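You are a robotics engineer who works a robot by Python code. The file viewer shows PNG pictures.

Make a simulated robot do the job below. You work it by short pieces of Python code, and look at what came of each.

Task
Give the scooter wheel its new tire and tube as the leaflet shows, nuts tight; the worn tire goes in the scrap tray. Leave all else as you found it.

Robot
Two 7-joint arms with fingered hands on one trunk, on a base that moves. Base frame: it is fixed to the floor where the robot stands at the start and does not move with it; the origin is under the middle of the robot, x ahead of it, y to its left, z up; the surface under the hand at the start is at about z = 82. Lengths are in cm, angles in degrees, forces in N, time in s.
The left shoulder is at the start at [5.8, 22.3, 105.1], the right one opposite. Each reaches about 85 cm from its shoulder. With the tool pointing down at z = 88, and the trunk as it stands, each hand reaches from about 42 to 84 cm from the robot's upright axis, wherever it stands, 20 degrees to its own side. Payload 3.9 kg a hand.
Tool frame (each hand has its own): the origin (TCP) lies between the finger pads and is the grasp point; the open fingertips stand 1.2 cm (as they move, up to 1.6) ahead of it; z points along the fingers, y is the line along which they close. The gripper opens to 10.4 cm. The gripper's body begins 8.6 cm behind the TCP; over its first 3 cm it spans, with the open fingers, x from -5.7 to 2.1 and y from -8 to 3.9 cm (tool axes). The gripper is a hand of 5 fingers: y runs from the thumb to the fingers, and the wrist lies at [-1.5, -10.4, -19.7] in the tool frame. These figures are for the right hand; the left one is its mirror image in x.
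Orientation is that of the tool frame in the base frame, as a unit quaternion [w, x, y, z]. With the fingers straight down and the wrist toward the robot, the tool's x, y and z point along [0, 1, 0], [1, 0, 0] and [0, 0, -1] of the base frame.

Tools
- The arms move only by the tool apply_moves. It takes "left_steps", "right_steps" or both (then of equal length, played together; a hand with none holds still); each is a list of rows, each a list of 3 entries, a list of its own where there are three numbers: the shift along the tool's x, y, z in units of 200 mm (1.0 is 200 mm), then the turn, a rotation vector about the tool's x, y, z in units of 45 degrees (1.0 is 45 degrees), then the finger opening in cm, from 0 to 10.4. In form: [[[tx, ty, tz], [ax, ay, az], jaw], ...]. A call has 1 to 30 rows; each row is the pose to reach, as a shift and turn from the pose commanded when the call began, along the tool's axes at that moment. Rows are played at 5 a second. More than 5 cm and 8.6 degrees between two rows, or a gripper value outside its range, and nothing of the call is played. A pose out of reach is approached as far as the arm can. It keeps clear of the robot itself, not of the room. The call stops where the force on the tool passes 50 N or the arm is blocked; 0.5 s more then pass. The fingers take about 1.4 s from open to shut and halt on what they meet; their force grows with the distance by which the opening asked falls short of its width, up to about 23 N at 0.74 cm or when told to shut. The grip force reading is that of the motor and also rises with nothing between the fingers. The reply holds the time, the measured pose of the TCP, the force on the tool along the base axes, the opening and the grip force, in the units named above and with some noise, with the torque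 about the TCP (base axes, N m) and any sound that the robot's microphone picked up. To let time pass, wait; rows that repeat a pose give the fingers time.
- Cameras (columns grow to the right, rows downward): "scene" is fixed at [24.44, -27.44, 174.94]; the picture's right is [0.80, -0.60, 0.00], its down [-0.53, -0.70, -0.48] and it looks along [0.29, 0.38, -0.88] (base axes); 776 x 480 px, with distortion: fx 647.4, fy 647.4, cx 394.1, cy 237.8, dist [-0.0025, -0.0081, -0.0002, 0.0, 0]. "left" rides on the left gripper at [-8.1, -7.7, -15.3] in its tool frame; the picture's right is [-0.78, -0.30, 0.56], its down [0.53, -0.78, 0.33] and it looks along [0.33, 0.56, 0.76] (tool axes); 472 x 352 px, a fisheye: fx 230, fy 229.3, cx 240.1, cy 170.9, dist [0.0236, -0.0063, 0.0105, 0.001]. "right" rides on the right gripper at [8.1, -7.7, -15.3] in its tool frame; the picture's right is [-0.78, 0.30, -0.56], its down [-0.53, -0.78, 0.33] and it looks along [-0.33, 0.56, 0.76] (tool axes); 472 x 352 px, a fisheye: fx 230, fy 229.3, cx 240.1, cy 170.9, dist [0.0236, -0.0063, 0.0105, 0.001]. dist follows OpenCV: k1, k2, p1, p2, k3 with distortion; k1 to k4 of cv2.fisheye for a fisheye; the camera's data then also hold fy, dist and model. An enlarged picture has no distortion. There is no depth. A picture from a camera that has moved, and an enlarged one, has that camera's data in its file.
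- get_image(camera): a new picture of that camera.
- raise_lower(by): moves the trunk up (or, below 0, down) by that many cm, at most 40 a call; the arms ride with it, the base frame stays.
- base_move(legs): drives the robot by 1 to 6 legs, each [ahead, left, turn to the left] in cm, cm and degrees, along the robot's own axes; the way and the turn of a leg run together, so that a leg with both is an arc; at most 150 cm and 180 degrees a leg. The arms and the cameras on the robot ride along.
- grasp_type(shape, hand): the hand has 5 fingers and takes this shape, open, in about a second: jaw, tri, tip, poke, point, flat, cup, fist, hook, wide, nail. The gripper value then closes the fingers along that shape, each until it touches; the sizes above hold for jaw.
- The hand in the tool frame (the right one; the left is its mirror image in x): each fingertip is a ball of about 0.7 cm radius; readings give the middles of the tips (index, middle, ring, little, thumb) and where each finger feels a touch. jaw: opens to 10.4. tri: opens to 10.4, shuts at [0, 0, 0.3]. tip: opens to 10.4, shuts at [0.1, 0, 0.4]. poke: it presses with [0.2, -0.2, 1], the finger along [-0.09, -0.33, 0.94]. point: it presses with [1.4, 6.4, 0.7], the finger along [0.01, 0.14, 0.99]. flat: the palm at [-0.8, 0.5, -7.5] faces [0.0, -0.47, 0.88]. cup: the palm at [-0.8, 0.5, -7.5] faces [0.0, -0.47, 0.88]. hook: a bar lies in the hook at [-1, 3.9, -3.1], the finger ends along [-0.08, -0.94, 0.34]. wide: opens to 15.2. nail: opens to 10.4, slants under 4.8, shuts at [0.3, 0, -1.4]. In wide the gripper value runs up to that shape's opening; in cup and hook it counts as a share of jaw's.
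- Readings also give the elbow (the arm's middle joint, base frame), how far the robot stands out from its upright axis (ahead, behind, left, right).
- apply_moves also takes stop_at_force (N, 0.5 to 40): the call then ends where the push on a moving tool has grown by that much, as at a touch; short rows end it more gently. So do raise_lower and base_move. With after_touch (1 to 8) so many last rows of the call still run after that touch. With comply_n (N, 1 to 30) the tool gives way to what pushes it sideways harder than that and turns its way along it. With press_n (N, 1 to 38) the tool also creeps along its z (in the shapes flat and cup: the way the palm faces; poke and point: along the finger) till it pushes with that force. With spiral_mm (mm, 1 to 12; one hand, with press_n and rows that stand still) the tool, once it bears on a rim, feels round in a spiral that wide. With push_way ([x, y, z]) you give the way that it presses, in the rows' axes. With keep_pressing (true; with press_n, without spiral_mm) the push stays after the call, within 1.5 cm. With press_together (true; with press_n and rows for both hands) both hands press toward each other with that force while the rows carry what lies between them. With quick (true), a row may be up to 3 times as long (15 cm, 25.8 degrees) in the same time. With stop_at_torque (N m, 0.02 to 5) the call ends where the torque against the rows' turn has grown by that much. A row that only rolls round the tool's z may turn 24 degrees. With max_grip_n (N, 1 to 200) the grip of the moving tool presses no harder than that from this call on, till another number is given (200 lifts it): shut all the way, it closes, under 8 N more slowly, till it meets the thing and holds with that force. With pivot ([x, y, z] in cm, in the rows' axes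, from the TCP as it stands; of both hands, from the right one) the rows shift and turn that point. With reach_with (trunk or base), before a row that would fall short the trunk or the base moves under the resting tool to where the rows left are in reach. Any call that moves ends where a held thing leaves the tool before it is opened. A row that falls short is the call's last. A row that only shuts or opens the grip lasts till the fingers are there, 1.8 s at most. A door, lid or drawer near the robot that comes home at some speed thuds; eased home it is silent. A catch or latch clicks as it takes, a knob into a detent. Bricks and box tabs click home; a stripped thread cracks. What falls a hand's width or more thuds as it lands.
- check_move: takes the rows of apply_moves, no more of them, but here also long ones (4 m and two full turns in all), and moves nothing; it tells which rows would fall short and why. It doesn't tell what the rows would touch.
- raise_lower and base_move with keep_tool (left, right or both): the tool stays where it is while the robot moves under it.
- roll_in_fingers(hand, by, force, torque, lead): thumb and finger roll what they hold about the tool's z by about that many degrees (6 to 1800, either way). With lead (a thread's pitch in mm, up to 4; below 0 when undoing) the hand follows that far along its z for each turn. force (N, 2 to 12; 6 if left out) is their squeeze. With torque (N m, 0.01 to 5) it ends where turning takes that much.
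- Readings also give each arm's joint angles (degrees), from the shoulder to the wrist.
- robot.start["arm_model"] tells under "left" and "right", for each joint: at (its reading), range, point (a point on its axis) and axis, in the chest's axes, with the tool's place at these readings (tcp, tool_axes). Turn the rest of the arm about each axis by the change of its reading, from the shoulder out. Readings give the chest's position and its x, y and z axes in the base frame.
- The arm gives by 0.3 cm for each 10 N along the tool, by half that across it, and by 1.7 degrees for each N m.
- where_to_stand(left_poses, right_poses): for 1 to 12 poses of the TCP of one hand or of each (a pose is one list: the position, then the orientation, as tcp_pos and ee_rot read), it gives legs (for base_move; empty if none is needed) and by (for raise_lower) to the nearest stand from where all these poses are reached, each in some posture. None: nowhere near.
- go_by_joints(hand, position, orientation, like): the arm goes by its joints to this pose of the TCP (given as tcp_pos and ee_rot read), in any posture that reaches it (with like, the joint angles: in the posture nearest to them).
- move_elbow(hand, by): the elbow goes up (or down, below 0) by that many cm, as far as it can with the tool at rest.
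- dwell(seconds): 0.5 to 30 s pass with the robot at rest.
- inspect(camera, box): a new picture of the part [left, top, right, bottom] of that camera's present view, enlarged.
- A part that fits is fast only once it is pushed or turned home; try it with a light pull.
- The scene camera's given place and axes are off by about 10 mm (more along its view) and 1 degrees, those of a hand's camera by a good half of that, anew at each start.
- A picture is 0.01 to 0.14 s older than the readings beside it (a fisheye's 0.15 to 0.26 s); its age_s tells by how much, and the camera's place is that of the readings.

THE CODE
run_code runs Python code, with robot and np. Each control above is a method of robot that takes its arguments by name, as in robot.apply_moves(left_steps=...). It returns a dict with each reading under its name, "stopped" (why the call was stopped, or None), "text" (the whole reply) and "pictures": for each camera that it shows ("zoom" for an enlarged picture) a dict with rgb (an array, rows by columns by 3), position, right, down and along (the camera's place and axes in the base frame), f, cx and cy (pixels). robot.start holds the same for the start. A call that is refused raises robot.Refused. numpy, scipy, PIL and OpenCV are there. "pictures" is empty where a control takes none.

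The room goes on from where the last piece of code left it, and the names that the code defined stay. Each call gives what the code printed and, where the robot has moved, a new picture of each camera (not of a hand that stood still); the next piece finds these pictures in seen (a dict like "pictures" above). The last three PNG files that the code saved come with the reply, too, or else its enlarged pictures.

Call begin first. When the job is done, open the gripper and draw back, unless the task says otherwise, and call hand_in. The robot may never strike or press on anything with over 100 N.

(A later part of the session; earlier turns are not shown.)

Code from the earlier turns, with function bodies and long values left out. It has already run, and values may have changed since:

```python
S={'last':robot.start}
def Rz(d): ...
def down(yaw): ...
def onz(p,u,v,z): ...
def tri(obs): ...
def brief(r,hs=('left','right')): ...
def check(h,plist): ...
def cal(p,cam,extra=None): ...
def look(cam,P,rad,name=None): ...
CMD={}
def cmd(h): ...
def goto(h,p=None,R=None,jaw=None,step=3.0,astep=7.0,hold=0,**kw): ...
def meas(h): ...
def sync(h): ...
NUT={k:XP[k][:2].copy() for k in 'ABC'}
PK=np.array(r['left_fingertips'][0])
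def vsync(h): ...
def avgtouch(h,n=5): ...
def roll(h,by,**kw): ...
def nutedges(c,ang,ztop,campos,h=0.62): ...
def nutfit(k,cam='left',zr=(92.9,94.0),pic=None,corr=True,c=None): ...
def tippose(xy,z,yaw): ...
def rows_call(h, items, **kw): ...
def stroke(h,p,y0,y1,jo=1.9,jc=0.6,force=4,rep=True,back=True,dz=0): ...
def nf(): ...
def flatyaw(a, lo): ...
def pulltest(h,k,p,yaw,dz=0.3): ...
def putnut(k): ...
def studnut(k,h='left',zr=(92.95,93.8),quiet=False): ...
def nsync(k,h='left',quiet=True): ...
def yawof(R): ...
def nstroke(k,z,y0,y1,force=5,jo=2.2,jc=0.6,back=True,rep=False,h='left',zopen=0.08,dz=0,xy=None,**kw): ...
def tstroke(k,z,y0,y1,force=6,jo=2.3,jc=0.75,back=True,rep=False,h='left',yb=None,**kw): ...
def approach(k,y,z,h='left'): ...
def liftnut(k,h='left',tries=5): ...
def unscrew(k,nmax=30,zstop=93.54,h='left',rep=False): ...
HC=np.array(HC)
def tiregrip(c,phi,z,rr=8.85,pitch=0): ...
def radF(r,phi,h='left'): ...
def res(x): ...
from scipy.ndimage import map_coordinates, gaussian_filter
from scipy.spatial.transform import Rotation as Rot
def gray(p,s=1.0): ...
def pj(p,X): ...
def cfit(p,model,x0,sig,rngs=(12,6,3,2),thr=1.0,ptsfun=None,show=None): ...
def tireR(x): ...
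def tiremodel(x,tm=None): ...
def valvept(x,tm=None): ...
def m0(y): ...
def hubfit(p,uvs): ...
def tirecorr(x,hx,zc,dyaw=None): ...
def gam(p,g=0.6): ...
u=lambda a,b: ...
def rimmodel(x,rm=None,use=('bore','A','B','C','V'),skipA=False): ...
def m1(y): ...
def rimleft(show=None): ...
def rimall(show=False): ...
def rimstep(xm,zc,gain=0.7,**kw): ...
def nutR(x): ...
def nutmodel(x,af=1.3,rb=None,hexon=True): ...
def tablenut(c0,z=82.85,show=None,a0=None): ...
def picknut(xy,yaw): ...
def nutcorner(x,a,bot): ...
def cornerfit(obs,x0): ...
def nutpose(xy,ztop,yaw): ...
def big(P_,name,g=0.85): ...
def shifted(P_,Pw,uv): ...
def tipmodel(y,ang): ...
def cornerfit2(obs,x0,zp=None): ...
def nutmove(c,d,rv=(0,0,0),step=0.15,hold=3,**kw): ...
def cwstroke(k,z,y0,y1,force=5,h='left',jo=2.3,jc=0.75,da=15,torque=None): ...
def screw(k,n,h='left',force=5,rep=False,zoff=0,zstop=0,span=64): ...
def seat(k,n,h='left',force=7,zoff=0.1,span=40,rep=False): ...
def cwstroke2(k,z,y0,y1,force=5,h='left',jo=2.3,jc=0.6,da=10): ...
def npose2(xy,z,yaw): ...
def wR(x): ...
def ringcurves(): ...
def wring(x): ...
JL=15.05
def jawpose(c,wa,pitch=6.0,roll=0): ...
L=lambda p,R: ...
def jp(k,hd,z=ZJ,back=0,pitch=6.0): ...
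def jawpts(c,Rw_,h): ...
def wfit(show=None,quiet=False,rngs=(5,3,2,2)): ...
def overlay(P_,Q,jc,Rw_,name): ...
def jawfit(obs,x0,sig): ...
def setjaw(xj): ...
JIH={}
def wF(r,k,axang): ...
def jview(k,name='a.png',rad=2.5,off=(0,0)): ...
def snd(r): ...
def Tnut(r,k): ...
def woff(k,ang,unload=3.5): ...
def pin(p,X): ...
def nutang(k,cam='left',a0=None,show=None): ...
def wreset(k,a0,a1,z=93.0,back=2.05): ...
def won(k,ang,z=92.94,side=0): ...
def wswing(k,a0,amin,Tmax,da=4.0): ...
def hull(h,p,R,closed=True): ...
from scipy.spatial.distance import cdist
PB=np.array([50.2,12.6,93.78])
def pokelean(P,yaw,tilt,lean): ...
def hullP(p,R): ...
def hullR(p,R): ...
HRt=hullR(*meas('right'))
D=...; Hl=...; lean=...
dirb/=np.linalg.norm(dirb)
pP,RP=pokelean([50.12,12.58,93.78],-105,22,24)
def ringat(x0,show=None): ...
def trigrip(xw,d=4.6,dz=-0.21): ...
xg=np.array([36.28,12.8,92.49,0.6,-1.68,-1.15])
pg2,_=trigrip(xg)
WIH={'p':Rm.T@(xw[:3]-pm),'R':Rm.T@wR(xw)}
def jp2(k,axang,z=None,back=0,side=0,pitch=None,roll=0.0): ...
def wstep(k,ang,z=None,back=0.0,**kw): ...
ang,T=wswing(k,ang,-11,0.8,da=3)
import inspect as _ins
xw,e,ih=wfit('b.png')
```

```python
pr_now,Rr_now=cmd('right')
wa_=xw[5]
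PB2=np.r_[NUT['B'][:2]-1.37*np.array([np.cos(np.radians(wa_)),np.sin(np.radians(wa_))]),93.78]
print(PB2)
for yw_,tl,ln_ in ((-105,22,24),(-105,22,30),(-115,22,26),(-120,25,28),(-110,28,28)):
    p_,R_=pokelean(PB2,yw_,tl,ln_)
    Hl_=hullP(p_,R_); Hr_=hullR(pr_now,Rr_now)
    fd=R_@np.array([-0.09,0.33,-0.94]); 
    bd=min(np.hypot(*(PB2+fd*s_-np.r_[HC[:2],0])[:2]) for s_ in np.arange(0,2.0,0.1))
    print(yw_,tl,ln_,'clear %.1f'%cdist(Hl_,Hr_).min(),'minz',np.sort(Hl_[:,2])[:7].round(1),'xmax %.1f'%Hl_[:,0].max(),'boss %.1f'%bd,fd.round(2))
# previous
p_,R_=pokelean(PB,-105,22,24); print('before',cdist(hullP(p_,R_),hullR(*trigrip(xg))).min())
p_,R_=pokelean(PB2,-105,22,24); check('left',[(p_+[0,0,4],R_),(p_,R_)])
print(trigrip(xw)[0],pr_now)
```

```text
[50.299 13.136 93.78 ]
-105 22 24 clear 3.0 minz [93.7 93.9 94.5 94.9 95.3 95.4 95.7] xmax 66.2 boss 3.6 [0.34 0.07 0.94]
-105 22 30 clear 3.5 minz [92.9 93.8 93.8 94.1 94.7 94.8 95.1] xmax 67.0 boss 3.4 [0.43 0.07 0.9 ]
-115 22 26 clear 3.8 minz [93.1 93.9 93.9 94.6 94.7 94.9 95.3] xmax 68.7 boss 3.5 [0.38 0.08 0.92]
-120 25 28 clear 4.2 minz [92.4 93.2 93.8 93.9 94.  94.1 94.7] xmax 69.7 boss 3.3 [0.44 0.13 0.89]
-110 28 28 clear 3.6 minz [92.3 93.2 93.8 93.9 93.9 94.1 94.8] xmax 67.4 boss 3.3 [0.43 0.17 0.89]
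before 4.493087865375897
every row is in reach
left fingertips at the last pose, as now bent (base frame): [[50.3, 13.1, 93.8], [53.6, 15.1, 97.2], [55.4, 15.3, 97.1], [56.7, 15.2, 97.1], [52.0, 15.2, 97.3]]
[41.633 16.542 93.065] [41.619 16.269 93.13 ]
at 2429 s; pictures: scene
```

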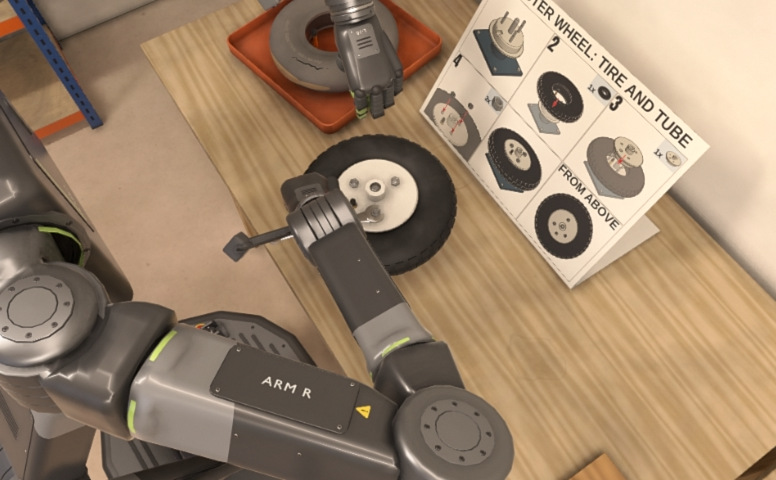

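```python
def pinat(k,wa,yw=-105,tl=22,ln=24,d=1.37):
    P=np.r_[NUT[k][:2]-d*np.array([np.cos(np.radians(wa)),np.sin(np.radians(wa))]),93.78]
    return pokelean(P,yw,tl,ln)
pP,RP_=pinat('B',wa_)
sync('left')
r=goto('left',pP+[1.5,2,5.5],RP_,hold=1,stop_at_force=5); brief(r,('left',))
r=goto('left',pP+[0,0,0.9],RP_,step=1.0,hold=2,stop_at_force=3); brief(r)
P_=look('left',[*NUT['B'][:2],93.1],4); big(P_,'a.png')
P_=look('scene',[*NUT['B'][:2],93.1],6); big(P_,'b.png')
```

```text
left pos [52.05 15.4  99.42] z [-0.465 -0.36  -0.809] yaw -94.6 F [0.5, -0.6, 0.3] T [0.01, 0.02, 0.03] w 0.0 gf 0.1 J [69.1, 13.9, -82.7, 66.1, 138.7, -63.9, -61.2]
t 2434.1 stopped None ['right_touch: [[1.03, 0.6, 0.41], [-0.75, 0.49, 0.4], -, -, [0.01, -0.8, 0.28]]']
left pos [50.63 13.26 94.69] z [-0.465 -0.36  -0.809] yaw -94.4 F [0.8, 0.0, 0.8] T [-0.01, 0.01, -0.04] w 0.0 gf 0.0 J [65.3, 10.8, -85.0, 63.3, 138.2, -61.1, -65.1]
right pos [41.7  16.45 93.14] z [-0.002  0.057 -0.998] yaw 70.0 F [-0.7, 0.2, -1.0] T [0.03, 0.03, -0.08] w 0.67 gf 9.9 J [80.2, 56.6, -108.6, 131.6, 58.8, -34.6, 14.5]
t 2436.8 stopped None ['right_touch: [[0.98, 0.51, 0.44], [-0.96, 0.52, 0.31], -, -, [0.06, -0.79, 0.37]]']
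at 2437 s; pictures: scene, left, a.png, b.png
```

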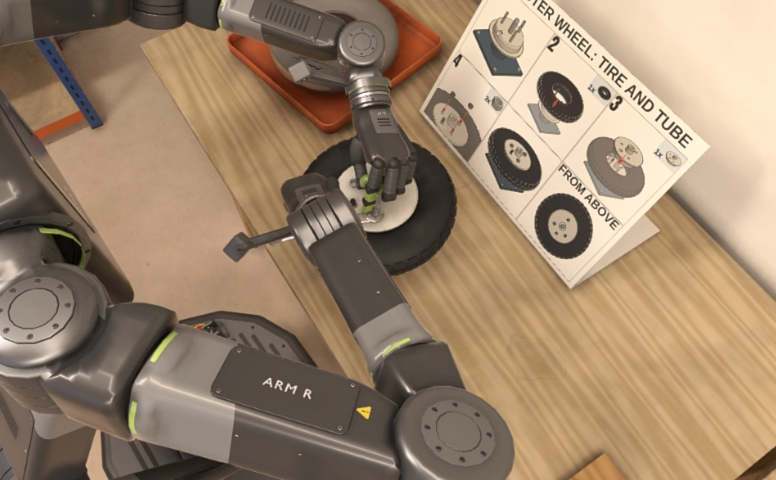

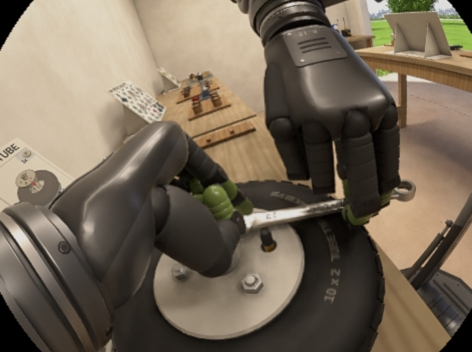

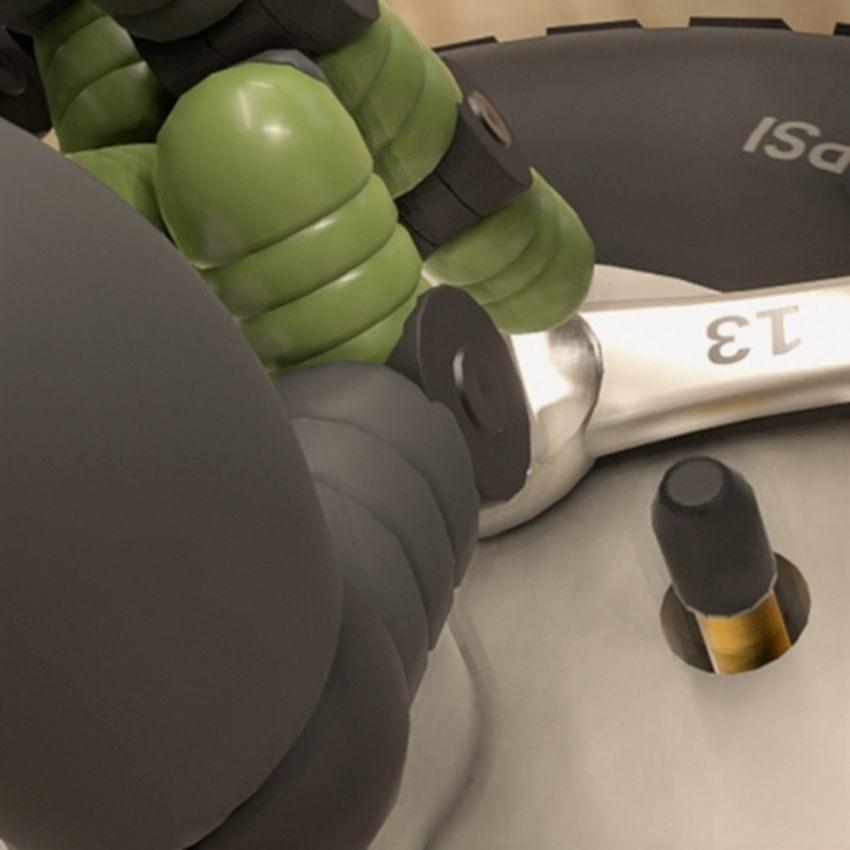

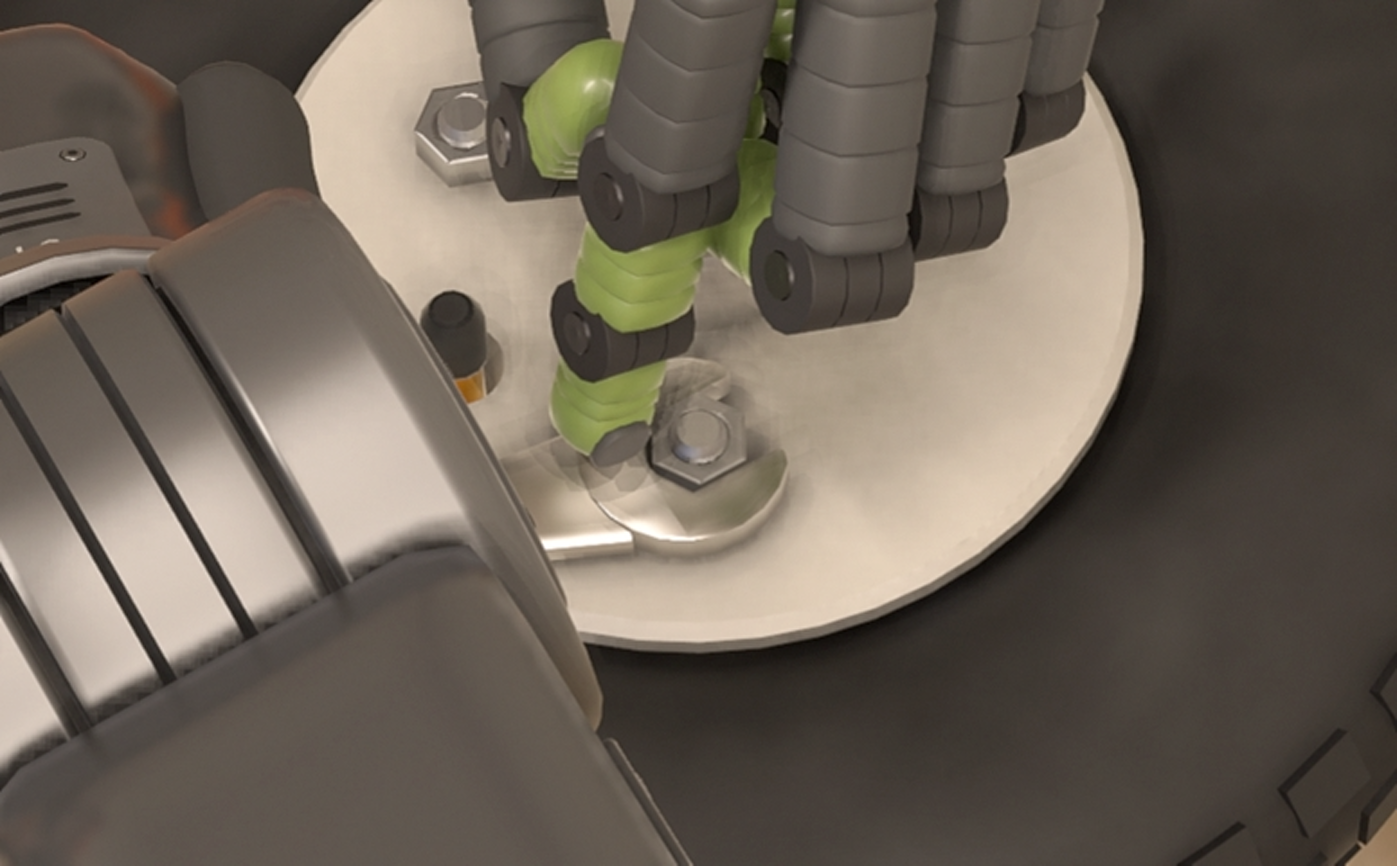

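```python
T_=avgtouch('right',4)
xw,e,ih=wfit('b.png'); print(ih, WIH)
```

```text
touch [[1.0, 0.48, 0.4], [-0.9, 0.53, 0.35], None, None, [0.03, -0.78, 0.42]] F [-0.875 -0.325 -0.7  ] w 0.67
wrench [ 37.27  17.85  93.09   0.67   0.82 -21.32] change [-0.14 -0.1  -0.05  0.32 -0.44 -0.61] e 0.02 36
(array([ 4.637, -0.188,  0.121]), array([[-1.   , -0.026,  0.007],
       [-0.025,  0.999,  0.044],
       [-0.008,  0.044, -0.999]])) {'p': array([ 4.543, -0.045,  0.074]), 'R': array([[-1.   , -0.015, -0.001],
       [-0.015,  0.999,  0.049],
       [-0.   ,  0.049, -0.999]])}
at 2439 s; pictures: scene, b.png
```

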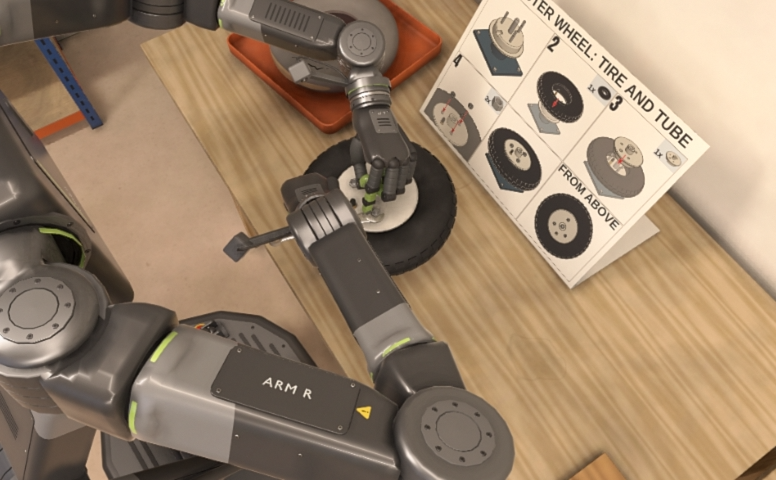

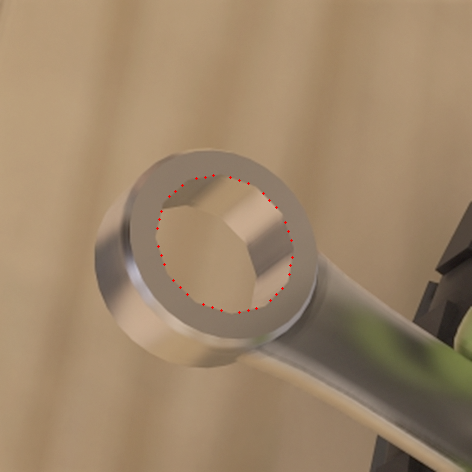

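```python
r=goto('left',pP+[1.5,2,5.5],RP_,step=2)
r=goto('left',[58,24,100],down(-105),hold=1); sync('left')
a_=ang+4.5
for b_ in (0.5,1.2,2.1):
    r=goto('right',*jp2('B',a_,92.83,b_,pitch=1.5),step=0.15,astep=1,hold=2,stop_at_force=4); print(b_,wF(r,'B',a_))
    if r['stopped']: break
T_=avgtouch('right',3)
xw,e,ih=wfit(); print(ih)
print(nutang('B',show='b.png'))
P_,Q=jview('B','a.png',3.0,off=(-1,0))
```

```text
0.5 Fax 0.6 Fside -0.7 Fz -0.5 Tnut 0.03 w 0.67 gf 9.8 tz [0.42, 0.38, None, None, 0.32] 
1.2 Fax 0.1 Fside -0.2 Fz -0.6 Tnut 0.02 w 0.50 gf 9.9 tz [0.46, 0.36, None, None, 0.38] 
2.1 Fax -0.2 Fside -0.6 Fz -0.7 Tnut 0.09 w 0.50 gf 10.1 tz [0.51, 0.4, None, None, 0.38] 
  touch [[0.75, 0.61, 0.47], [-0.88, 0.67, 0.37], None, None, [-0.1, -0.69, 0.41]] F [-0.7   -0.633 -0.8  ] w 0.48
wrench [ 35.49  17.86  93.04  -0.19   0.89 -19.01] change [-0.02 -0.23 -0.09 -0.6  -0.34  1.65] e 0.05 35
(array([ 4.482, -0.268,  0.147]), array([[-1.   ,  0.014,  0.005],
       [ 0.014,  0.998,  0.06 ],
       [-0.004,  0.06 , -0.998]]))
nut B angle 54.0 shift [0.09 0.01] e 0.35 30 score 90
(np.float64(54.00176832729327), array([0.088, 0.013]))
at 2449 s; pictures: scene, right, left, b.png, a.png
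```

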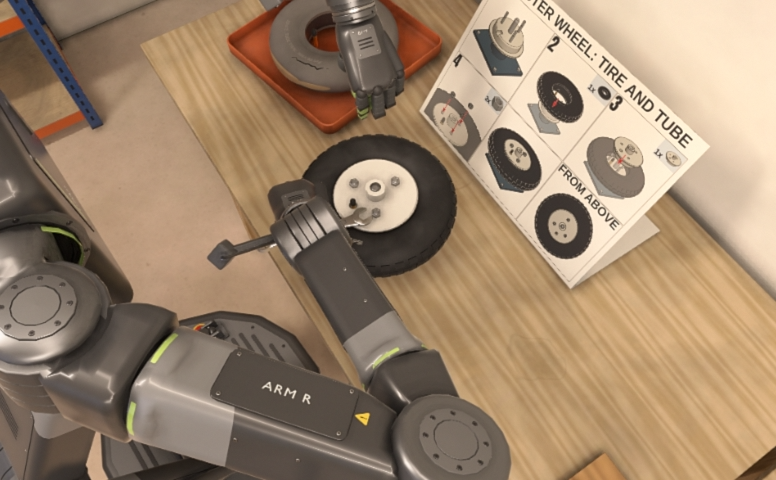

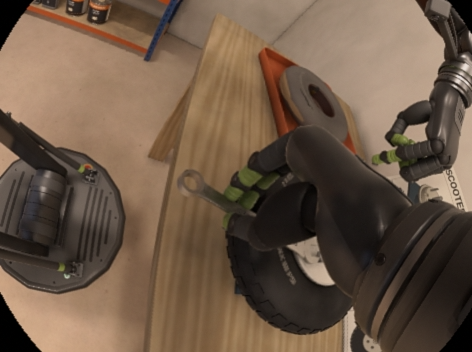

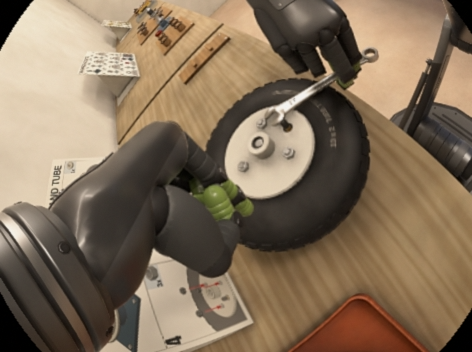

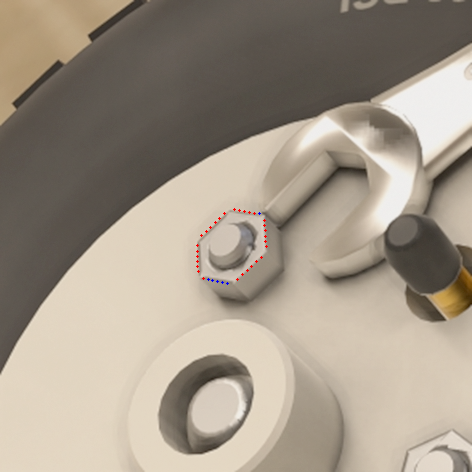

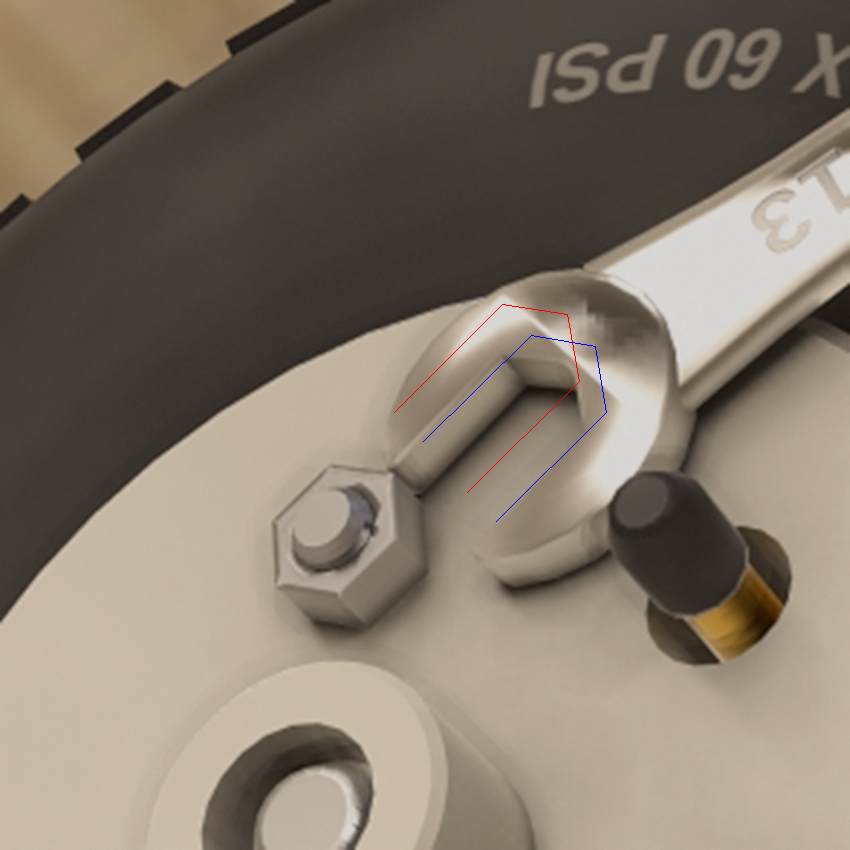

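```python
pc0,Rc0=cmd('right'); 
ms=[meas('right') for i in range(5)]; pm=np.mean([m_[0] for m_ in ms],0); Rm=Rot.from_matrix([m_[1] for m_ in ms]).mean().as_matrix()
print('cmd',pc0,'meas',pm,'dR',Rot.from_matrix(Rm@Rc0.T).as_rotvec(degrees=True))
def sync2(h,n=5):
    ms=[meas(h) for i in range(n)]; CMD[h]=(np.mean([m_[0] for m_ in ms],0),Rot.from_matrix([m_[1] for m_ in ms]).mean().as_matrix()); return CMD[h]
CMD['right']=(pm,Rm)
def ring2jaw(n=2,upd_=True):
    ihs=[wfit(quiet=True)[2] for i in range(n)]
    p_=np.mean([a[0] for a in ihs],0); R_=Rot.from_matrix([a[1] for a in ihs]).mean().as_matrix()
    j=p_+R_@[JL,0,0]; print('ring in hand',p_.round(2),'jaw',j.round(2),'rot',Rot.from_matrix(np.diag([-1.,1,-1])@R_).as_rotvec(degrees=True).round(1))
    if upd_: WIH['p']=p_; WIH['R']=R_; JIH['p']=j+JOFF; JIH['R']=R_
    return p_,R_
JOFF=np.zeros(3)
ring2jaw(3)
LSH=-np.r_[0.088,0.013,0]
P_,Q=jview('B','a.png',2.5,off=(-1.2,0))
def sview(k,name='b.png',rad=2.6,off=(0,0)):
    P_=look('scene',[NUT[k][0]+off[0],NUT[k][1]+off[1],93.1],rad)
    Q=dict(P_); Q['position']=np.array(P_['position'])+SSH
    p,R=cmd('right'); overlay(P_,Q,p+R@JIH['p'],R@JIH['R'],name); return P_,Q
a_s,sh_=nutang('B','scene'); SSH=-np.r_[sh_,0]
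PS_,QS_=sview('B',off=(-1.2,0))
```

```text
cmd [39.678 16.459 93.17 ] meas [39.8   16.586 93.104] dR [ 0.076 -0.209 -0.18 ]
ring in hand [ 4.48 -0.27  0.15] jaw [-10.57  -0.11   0.05] rot [-3.4 -0.4  0.6]
nut B angle 55.5 shift [-0.04 -0.05] e 0.38 34 score 83
at 2449 s; pictures: a.png, b.png
```

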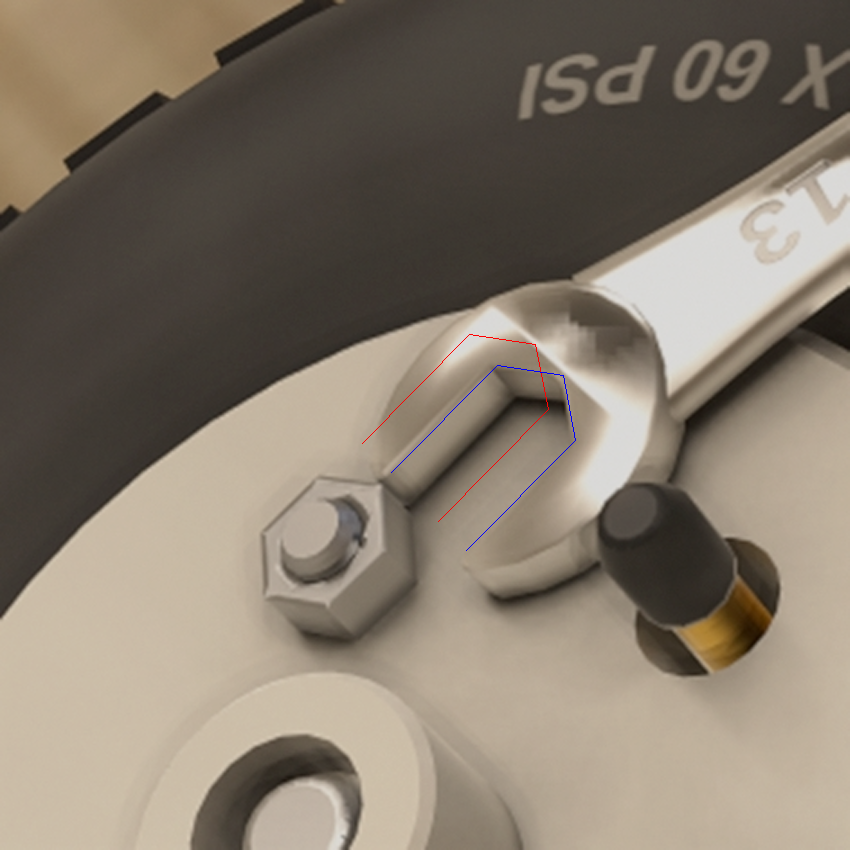

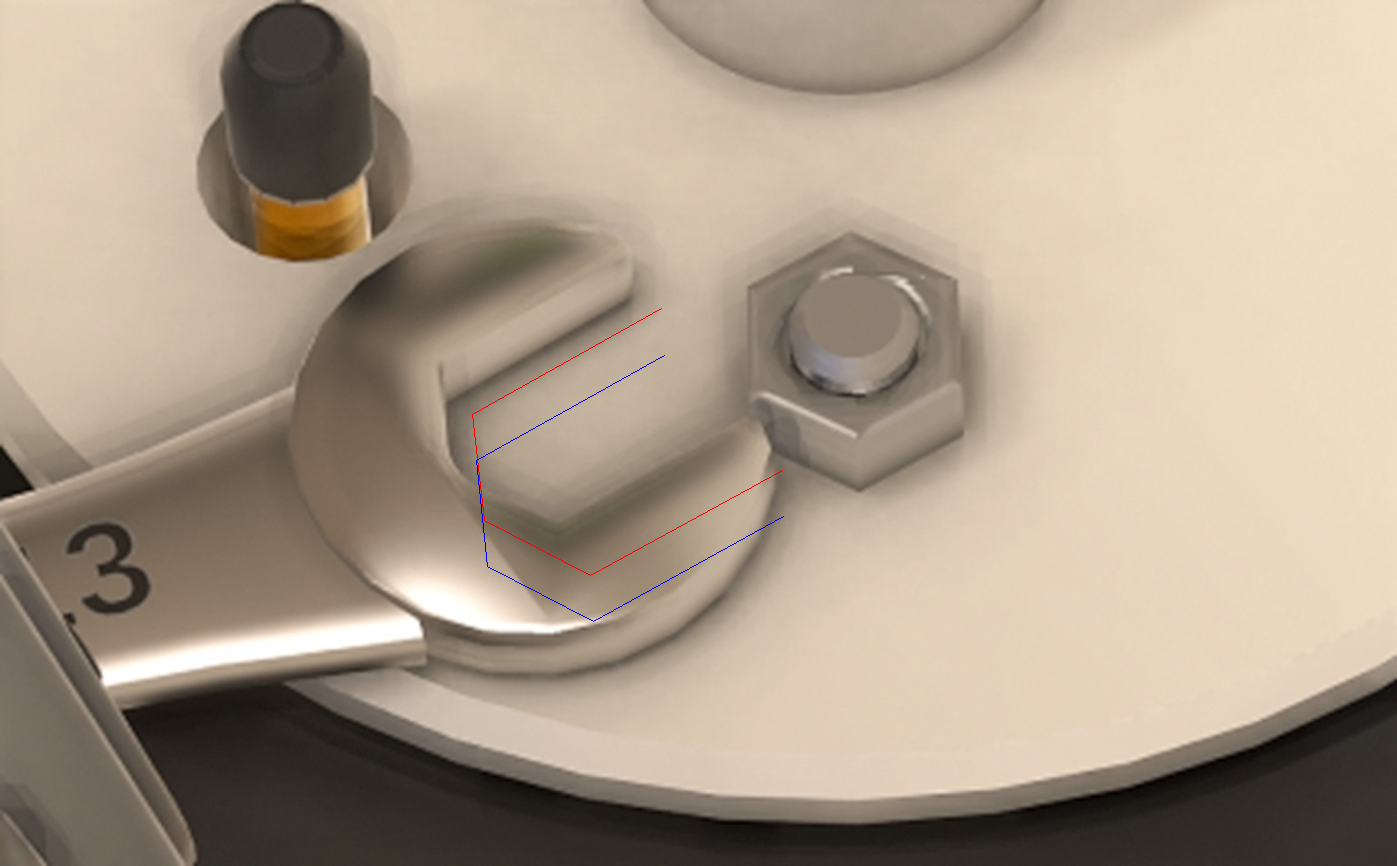

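```python
oS_=[(0,1,u(630,255)),(1,1,u(440,362)),(3,1,u(557,525)),(4,1,u(752,420))]
oL_=[(4,1,u(381,472)),(3,1,u(494,371)),(4,0,u(408,507)),(3,0,u(516,398)),(0,1,u(464,556))]
def jaw_x():
    p,R=cmd('right'); c=p+R@JIH['p']; Rw_=R@JIH['R']
    return np.r_[c,np.degrees(np.arctan2(Rw_[2,1],Rw_[2,2])),-np.degrees(np.arcsin(Rw_[2,0])),np.degrees(np.arctan2(Rw_[1,0],Rw_[0,0]))]
x0=jaw_x()
xj,rs_=jawfit([(QS_,oS_),(Q,oL_)],x0,np.array([1,1,1,.5,.3,1.5])); print(x0.round(2),xj.round(2),rs_)
out=[(630,245),(600,225),(540,220),(470,228),(400,250),(345,300),(308,360),(292,430),(305,500),(345,560),(410,610),(480,630),(560,632),(640,615),(700,580),(750,520),(770,465),(765,430)]
Rj=wR(xj)@Rz(15)
HO=np.array([Rj.T@(onz(QS_,*u(a,b),xj[2]+0.28)-xj[:3]) for a,b in out]) if onz.__code__.co_argcount==4 else np.array([Rj.T@(onz(QS_,u(a,b),xj[2]+0.28)-xj[:3]) for a,b in out])
print(HO.round(2))
```

```text
[ 49.7   12.9   92.83  -0.17   0.77 -19.25] [ 49.8   13.34  92.76  -0.1    0.4  -19.08] [ 0.5  0.7  1.4  0.5  1.9 -1.1 -0.5 -1.4  1.7  1.8 -0.6 -2.5  2.6 -1.3  2.3 -0.1 -1.4 -0.3]
[[ 1.04  0.76  0.29]
 [ 0.96  0.98  0.29]
 [ 0.67  1.22  0.28]
 [ 0.28  1.41  0.28]
 [-0.17  1.51  0.28]
 [-0.64  1.39  0.28]
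 [-1.05  1.16  0.27]
 [-1.4   0.79  0.27]
 [-1.59  0.32  0.27]
 [-1.61 -0.17  0.27]
 [-1.46 -0.69  0.27]
 [-1.18 -1.04  0.27]
 [-0.78 -1.33  0.27]
 [-0.31 -1.49  0.28]
 [ 0.12 -1.49  0.28]
 [ 0.6  -1.3   0.28]
 [ 0.91 -1.04  0.29]
 [ 1.02 -0.82  0.29]]
at 2449 s; pictures: none, as the robot has not moved
```

```python
setjaw(xj); print(JIH['p'])
from scipy.interpolate import splprep,splev
tck,_=splprep([HO[1:-1,0],HO[1:-1,1]],s=0.01); tt=np.linspace(0,1,44)
OP=np.c_[np.array(splev(tt,tck)).T,np.zeros(44)]; OT=np.c_[np.array(splev(tt,tck,der=1)).T,np.zeros(44)]; OT/=np.linalg.norm(OT,axis=1)[:,None]
ON=np.c_[OT[:,1],-OT[:,0],np.zeros(44)]   # outward
pl_=np.array([[0.95,.69,0],[-.375,.68,0],[-.714,0,0],[-.375,-.68,0],[0.95,-.69,0]]); IP=[];IT=[];IN=[]
for a,b,n in zip(pl_[:-1],pl_[1:],(8,4,4,8)):
    t=(b-a)/np.linalg.norm(b-a)
    for s_ in (np.arange(n)+.5)/n: IP.append(a+(b-a)*s_); IT.append(t); IN.append([-t[1],t[0],0])
JP=np.vstack([OP,IP]); JT=np.vstack([OT,IT]); JN=np.vstack([ON,IN])
def jawmodel(x,cam):
    Rj=wR(x)@Rz(15); v=Rj.T@(np.array(cam)-x[:3]); vis=(JN@v)>0.15*np.linalg.norm(v)
    return vis
def jawauto(P_,x0,show=None,rng=0.7):
    vis=jawmodel(x0,P_['position'])
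    M=np.vstack([JP+[0,0,.28],JP[vis]-[0,0,.28]]); TT=np.vstack([JT,JT[vis]])
    def mod(x):
        Rj=wR(x)@Rz(15); return M@Rj.T+x[:3],TT@Rj.T,np.zeros(len(M))
    g=gray(P_); gy,gx=np.gradient(gaussian_filter(g,0.8)); X,T,_=mod(x0)
    ds=np.arange(-rng,rng+.001,.025); D_=np.stack([*np.meshgrid(ds,ds),np.zeros((len(ds),len(ds)))],-1).reshape(-1,1,3)
    uv=pin(P_,X+D_); t=pin(P_,X+D_+.01*T)-uv; t/=np.linalg.norm(t,axis=-1,keepdims=True); i=np.clip(np.round(uv).astype(int),0,np.array(g.shape[::-1])-1)
    v=np.minimum(np.abs(-t[...,1]*gx[i[...,1],i[...,0]]+t[...,0]*gy[i[...,1],i[...,0]]),3).sum(1); j=v.argmax()
    full=lambda y:np.r_[y[:2],x0[2:5],y[2]]
    y,e,n,N_=cfit(P_,lambda y:mod(full(y)),[*(x0[:2]+D_[j,0,:2]),x0[5]],[1,1,0.7],rngs=(4,3,2),thr=0.6,show=show)
    x=full(y); print('jaw',x.round(2),'change',(x-x0)[[0,1,5]].round(2),'e %.2f'%e,n,N_,'score %.0f'%v[j]); return x
_=jawauto(QS_,x0+[0,0,xj[2]-x0[2],0,0,0],'a.png'); _=jawauto(Q,x0+[0,0,xj[2]-x0[2],0,0,0])
r=goto('left',[56,56,107],down(-105),hold=1); brief(r,('left',))
p,R=cmd('right'); r=goto('right',p+[0,0,0.6],R,step=0.3); r=goto('right',p+[0,0,3.0],R,step=0.8,hold=1); print(wF(r,'B',0))
for k_,axs in (('C',(-27,-57,-87,-100)),('A',(-120,-140,-160,-175,-190))):
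    print(k_); check('right',[jp2(k_,a,95.8) for a in axs])
```

```text
[-10.508   0.325   0.143]
jaw [ 49.77  13.35  92.76  -0.17   0.77 -19.2 ] change [0.06 0.44 0.05] e 0.75 68 97 score 247
jaw [ 49.79  13.32  92.76  -0.17   0.77 -19.12] change [0.09 0.42 0.12] e 0.92 63 100 score 251
left pos [ 55.97  55.9  107.24] z [ 0. -0. -1.] yaw -105.3 F [0.3, -1.0, 0.0] T [-0.02, 0.0, 0.01] w 0.0 gf 0.0 J [87.5, 59.9, -83.5, 82.4, 124.8, -88.7, -81.8]
t 2452.2 stopped None ['right_touch: [[0.95, 0.63, 0.4], [-0.94, 0.68, 0.49], -, -, [-0.02, -0.69, 0.37]]']
Fax -0.2 Fside -0.8 Fz -1.9 Tnut 0.09 w 0.59 gf 9.7 tz [0.4, 0.42, None, None, 0.37] 
C
every row is in reach
right fingertips at the last pose, as now bent (base frame): [[57.7, 28.8, 95.9], [57.1, 27.3, 95.9], [54.6, 26.6, 102.7], [53.9, 25.6, 103.2], [55.4, 29.1, 95.9]]
A
right hand would fall short: row 5 (row 5: the arm is stretched; short by 0.9 cm and 118.0 degrees; another posture of the arm reaches the last pose; with reach_with the robot looks for a place from which the rows are in reach)
right fingertips at the last pose, as now bent (base frame): [[67.2, 9.9, 95.9], [65.7, 10.5, 95.8], [65.0, 13.0, 102.6], [64.0, 13.7, 103.2], [67.5, 12.2, 95.8]]
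at 2455 s; pictures: scene, right, left, a.png
```

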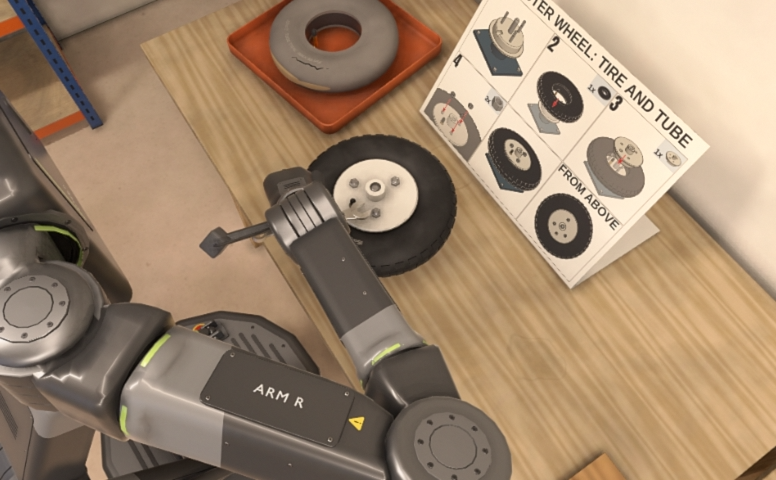

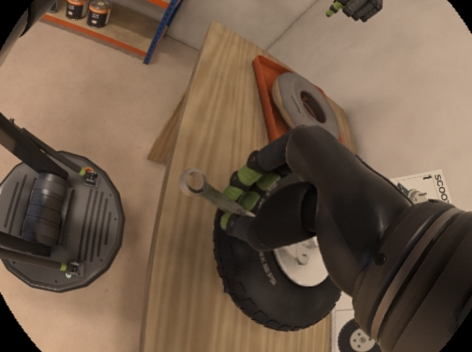

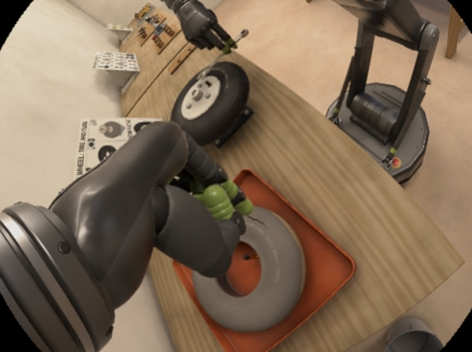

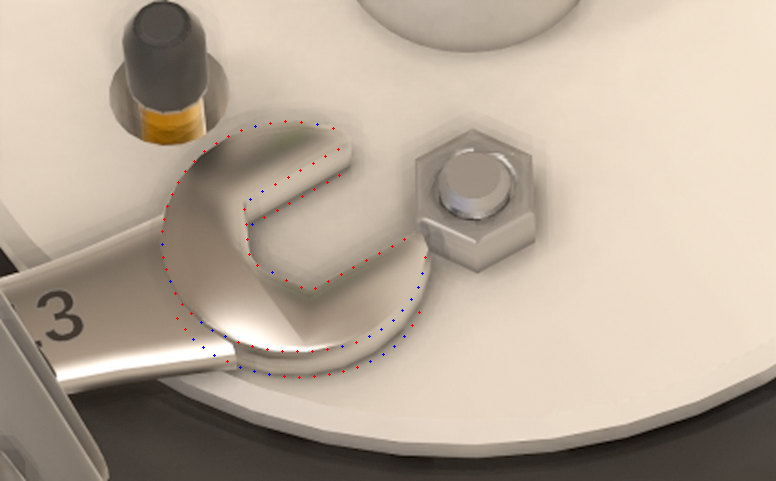

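```python
k='C'; PIT=0.8
aC,shC=nutang('C','scene',show='b.png'); SSH=-np.r_[shC,0]
AX=aC-60 if aC>0 else aC; print('AX',AX)
r=goto('right',*jp2(k,AX,95.8,2.2),step=1.5,astep=4,hold=1); brief(r,('right',))
r=goto('right',*jp2(k,AX,93.6,2.2),step=0.7,hold=2,stop_at_force=3); print(wF(r,k,AX))
sync2('right'); j_old=JIH['p'].copy(); pw_,Rw2=ring2jaw(2,False)
def sfit(k,show='a.png',rad=2.8,setit=True):
    x0=jaw_x(); c=(x0[:3]+np.r_[NUT[k][:2],93.1])/2
    P_=look('scene',c,rad); Q=dict(P_); Q['position']=np.array(P_['position'])+SSH
    x=jawauto(Q,x0,show)
    if setit: setjaw(x)
    return x
x=sfit(k,setit=False)
P_=look('left',[*NUT[k][:2],93.3],4); big(P_,'c.png')
```

```text
nut C angle 33.4 shift [-0.02 -0.06] e 0.40 36 score 90
AX -26.55650680569248
right pos [41.82 26.74 96.36] z [ 0.015  0.056 -0.998] yaw 48.1 F [0.2, -0.4, -0.1] T [0.0, -0.01, -0.03] w 0.71 gf 10.3 J [71.3, 34.0, -95.3, 134.6, 34.4, -66.2, 61.0]
t 2457.4 stopped None ['right_touch: [[0.8, 0.55, 0.34], [-0.77, 0.55, 0.68], -, -, [0.01, -0.6, 0.36]]']
Fax 0.8 Fside -0.5 Fz 0.8 Tnut 0.06 w 0.01 gf 5.4 tz None stopped in row 5 (right hand): the held thing left the tool; the commanded pose is now the measured one
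ring in hand [ 4.37  0.12 -0.52] jaw [-10.66   0.61  -1.15] rot [-6.7 -2.5  1.7]
jaw [ 50.56  19.86  94.08  -0.19   0.78 -41.44] change [ 0.45 -0.14 -0.36] e 0.70 14 100 score 56
at 2465 s; pictures: scene, right, b.png, a.png, c.png
```

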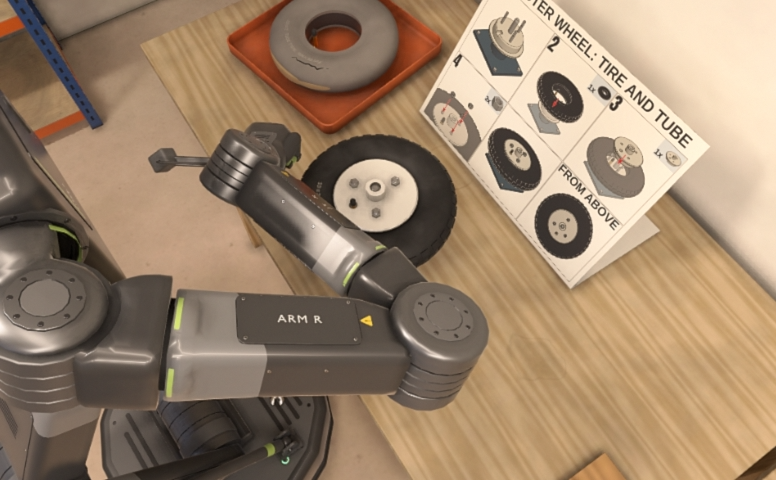

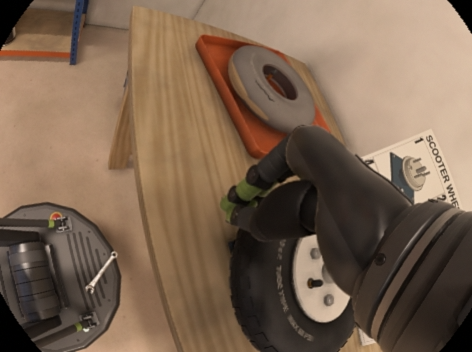

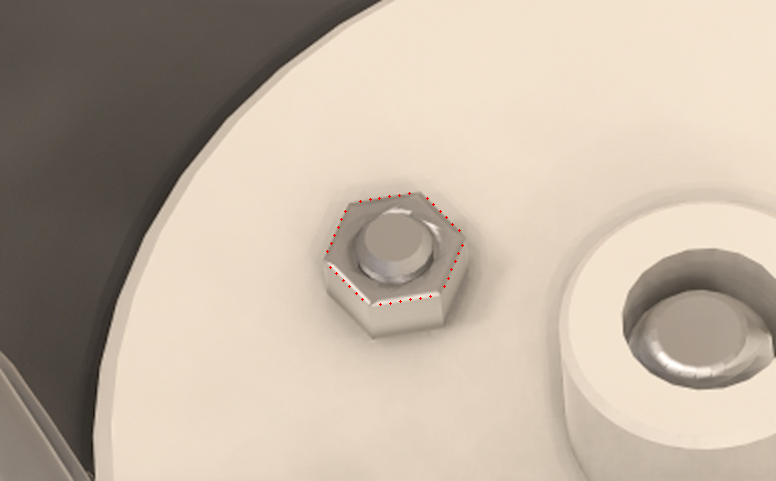

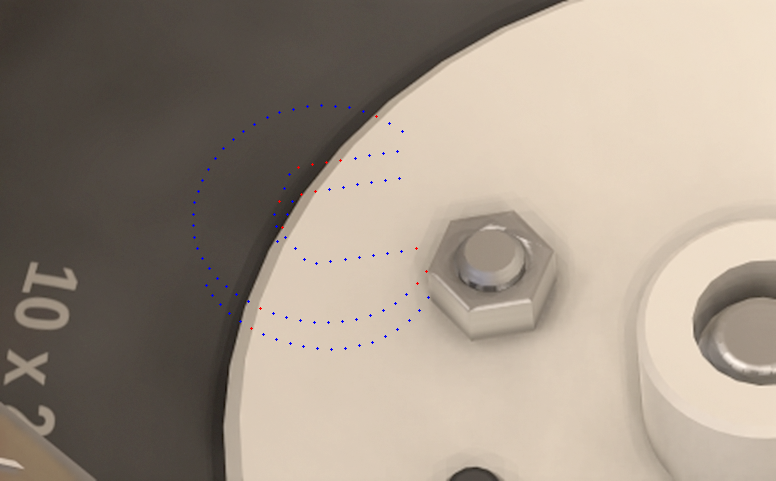

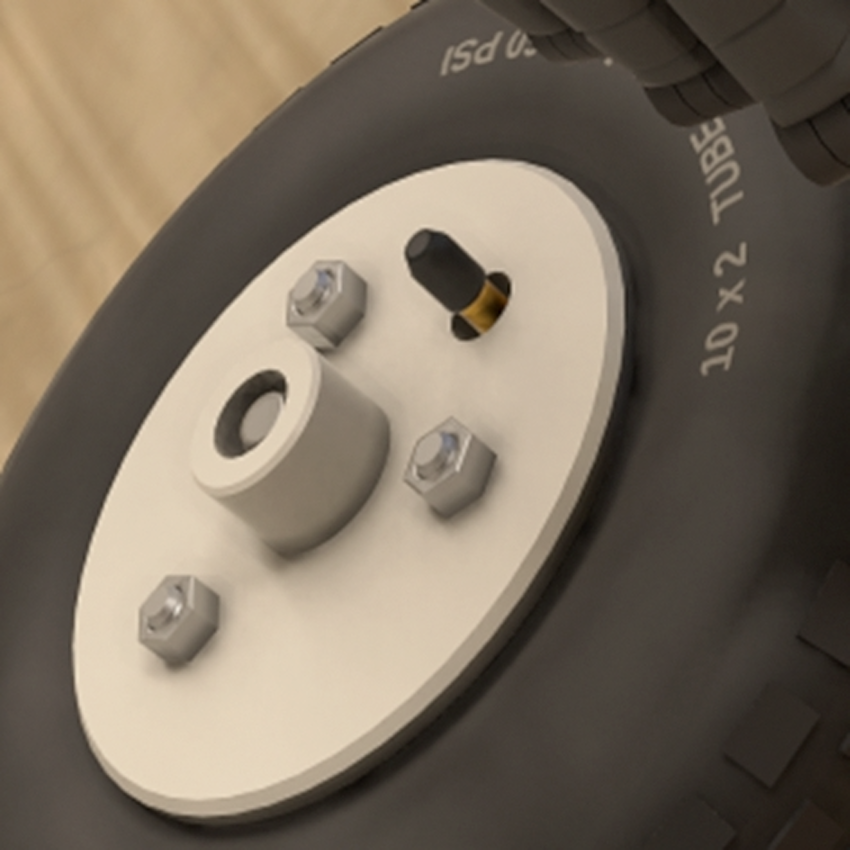

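```python
print(r['text'])
pr=robot.get_image(camera='right')['pictures']['right']
z1=cal(robot.inspect(camera='right',box=[40,215,160,325])['pictures']['zoom'],'right'); big(z1,'a.png',0.7)
z2=cal(robot.inspect(camera='scene',box=[190,360,350,480])['pictures']['zoom'],'scene'); big(z2,'b.png',0.7)
z3=cal(robot.inspect(camera='left',box=[330,90,440,200])['pictures']['zoom'],'left'); big(z3,'c.png',0.7)
print(z1['position'],z1['rgb'].shape,z2['rgb'].shape,z3['position'],z3['rgb'].shape)
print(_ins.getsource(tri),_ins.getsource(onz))
```

```text
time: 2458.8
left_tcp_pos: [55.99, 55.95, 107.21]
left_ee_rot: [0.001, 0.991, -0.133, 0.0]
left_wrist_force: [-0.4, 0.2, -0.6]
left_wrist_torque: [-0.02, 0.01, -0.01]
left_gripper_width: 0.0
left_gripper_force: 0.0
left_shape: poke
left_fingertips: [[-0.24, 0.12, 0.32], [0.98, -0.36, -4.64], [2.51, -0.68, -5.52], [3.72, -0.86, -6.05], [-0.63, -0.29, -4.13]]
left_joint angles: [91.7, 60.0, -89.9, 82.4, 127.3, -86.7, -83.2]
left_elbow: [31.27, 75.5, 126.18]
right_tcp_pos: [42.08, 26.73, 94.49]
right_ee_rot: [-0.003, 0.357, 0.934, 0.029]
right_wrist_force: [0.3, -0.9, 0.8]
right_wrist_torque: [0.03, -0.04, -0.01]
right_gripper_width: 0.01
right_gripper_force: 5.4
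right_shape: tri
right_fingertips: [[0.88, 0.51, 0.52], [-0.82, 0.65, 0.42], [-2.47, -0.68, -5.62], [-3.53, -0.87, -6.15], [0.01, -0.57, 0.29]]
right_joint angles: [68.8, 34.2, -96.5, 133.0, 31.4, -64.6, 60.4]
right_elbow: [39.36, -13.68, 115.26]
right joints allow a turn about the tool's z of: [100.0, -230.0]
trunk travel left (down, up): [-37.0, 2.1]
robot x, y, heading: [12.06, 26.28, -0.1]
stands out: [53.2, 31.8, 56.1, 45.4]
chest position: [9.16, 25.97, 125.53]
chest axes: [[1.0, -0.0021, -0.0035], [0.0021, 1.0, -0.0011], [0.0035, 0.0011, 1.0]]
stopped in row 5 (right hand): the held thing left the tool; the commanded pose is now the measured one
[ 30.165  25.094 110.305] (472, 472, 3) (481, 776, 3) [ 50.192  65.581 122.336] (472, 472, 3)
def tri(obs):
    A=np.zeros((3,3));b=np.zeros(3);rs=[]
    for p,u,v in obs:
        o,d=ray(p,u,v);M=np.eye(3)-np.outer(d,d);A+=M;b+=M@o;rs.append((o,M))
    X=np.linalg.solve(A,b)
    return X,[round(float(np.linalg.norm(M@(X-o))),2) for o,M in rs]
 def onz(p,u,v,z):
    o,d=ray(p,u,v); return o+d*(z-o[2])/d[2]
at 2469 s; pictures: a.png, b.png, c.png
```

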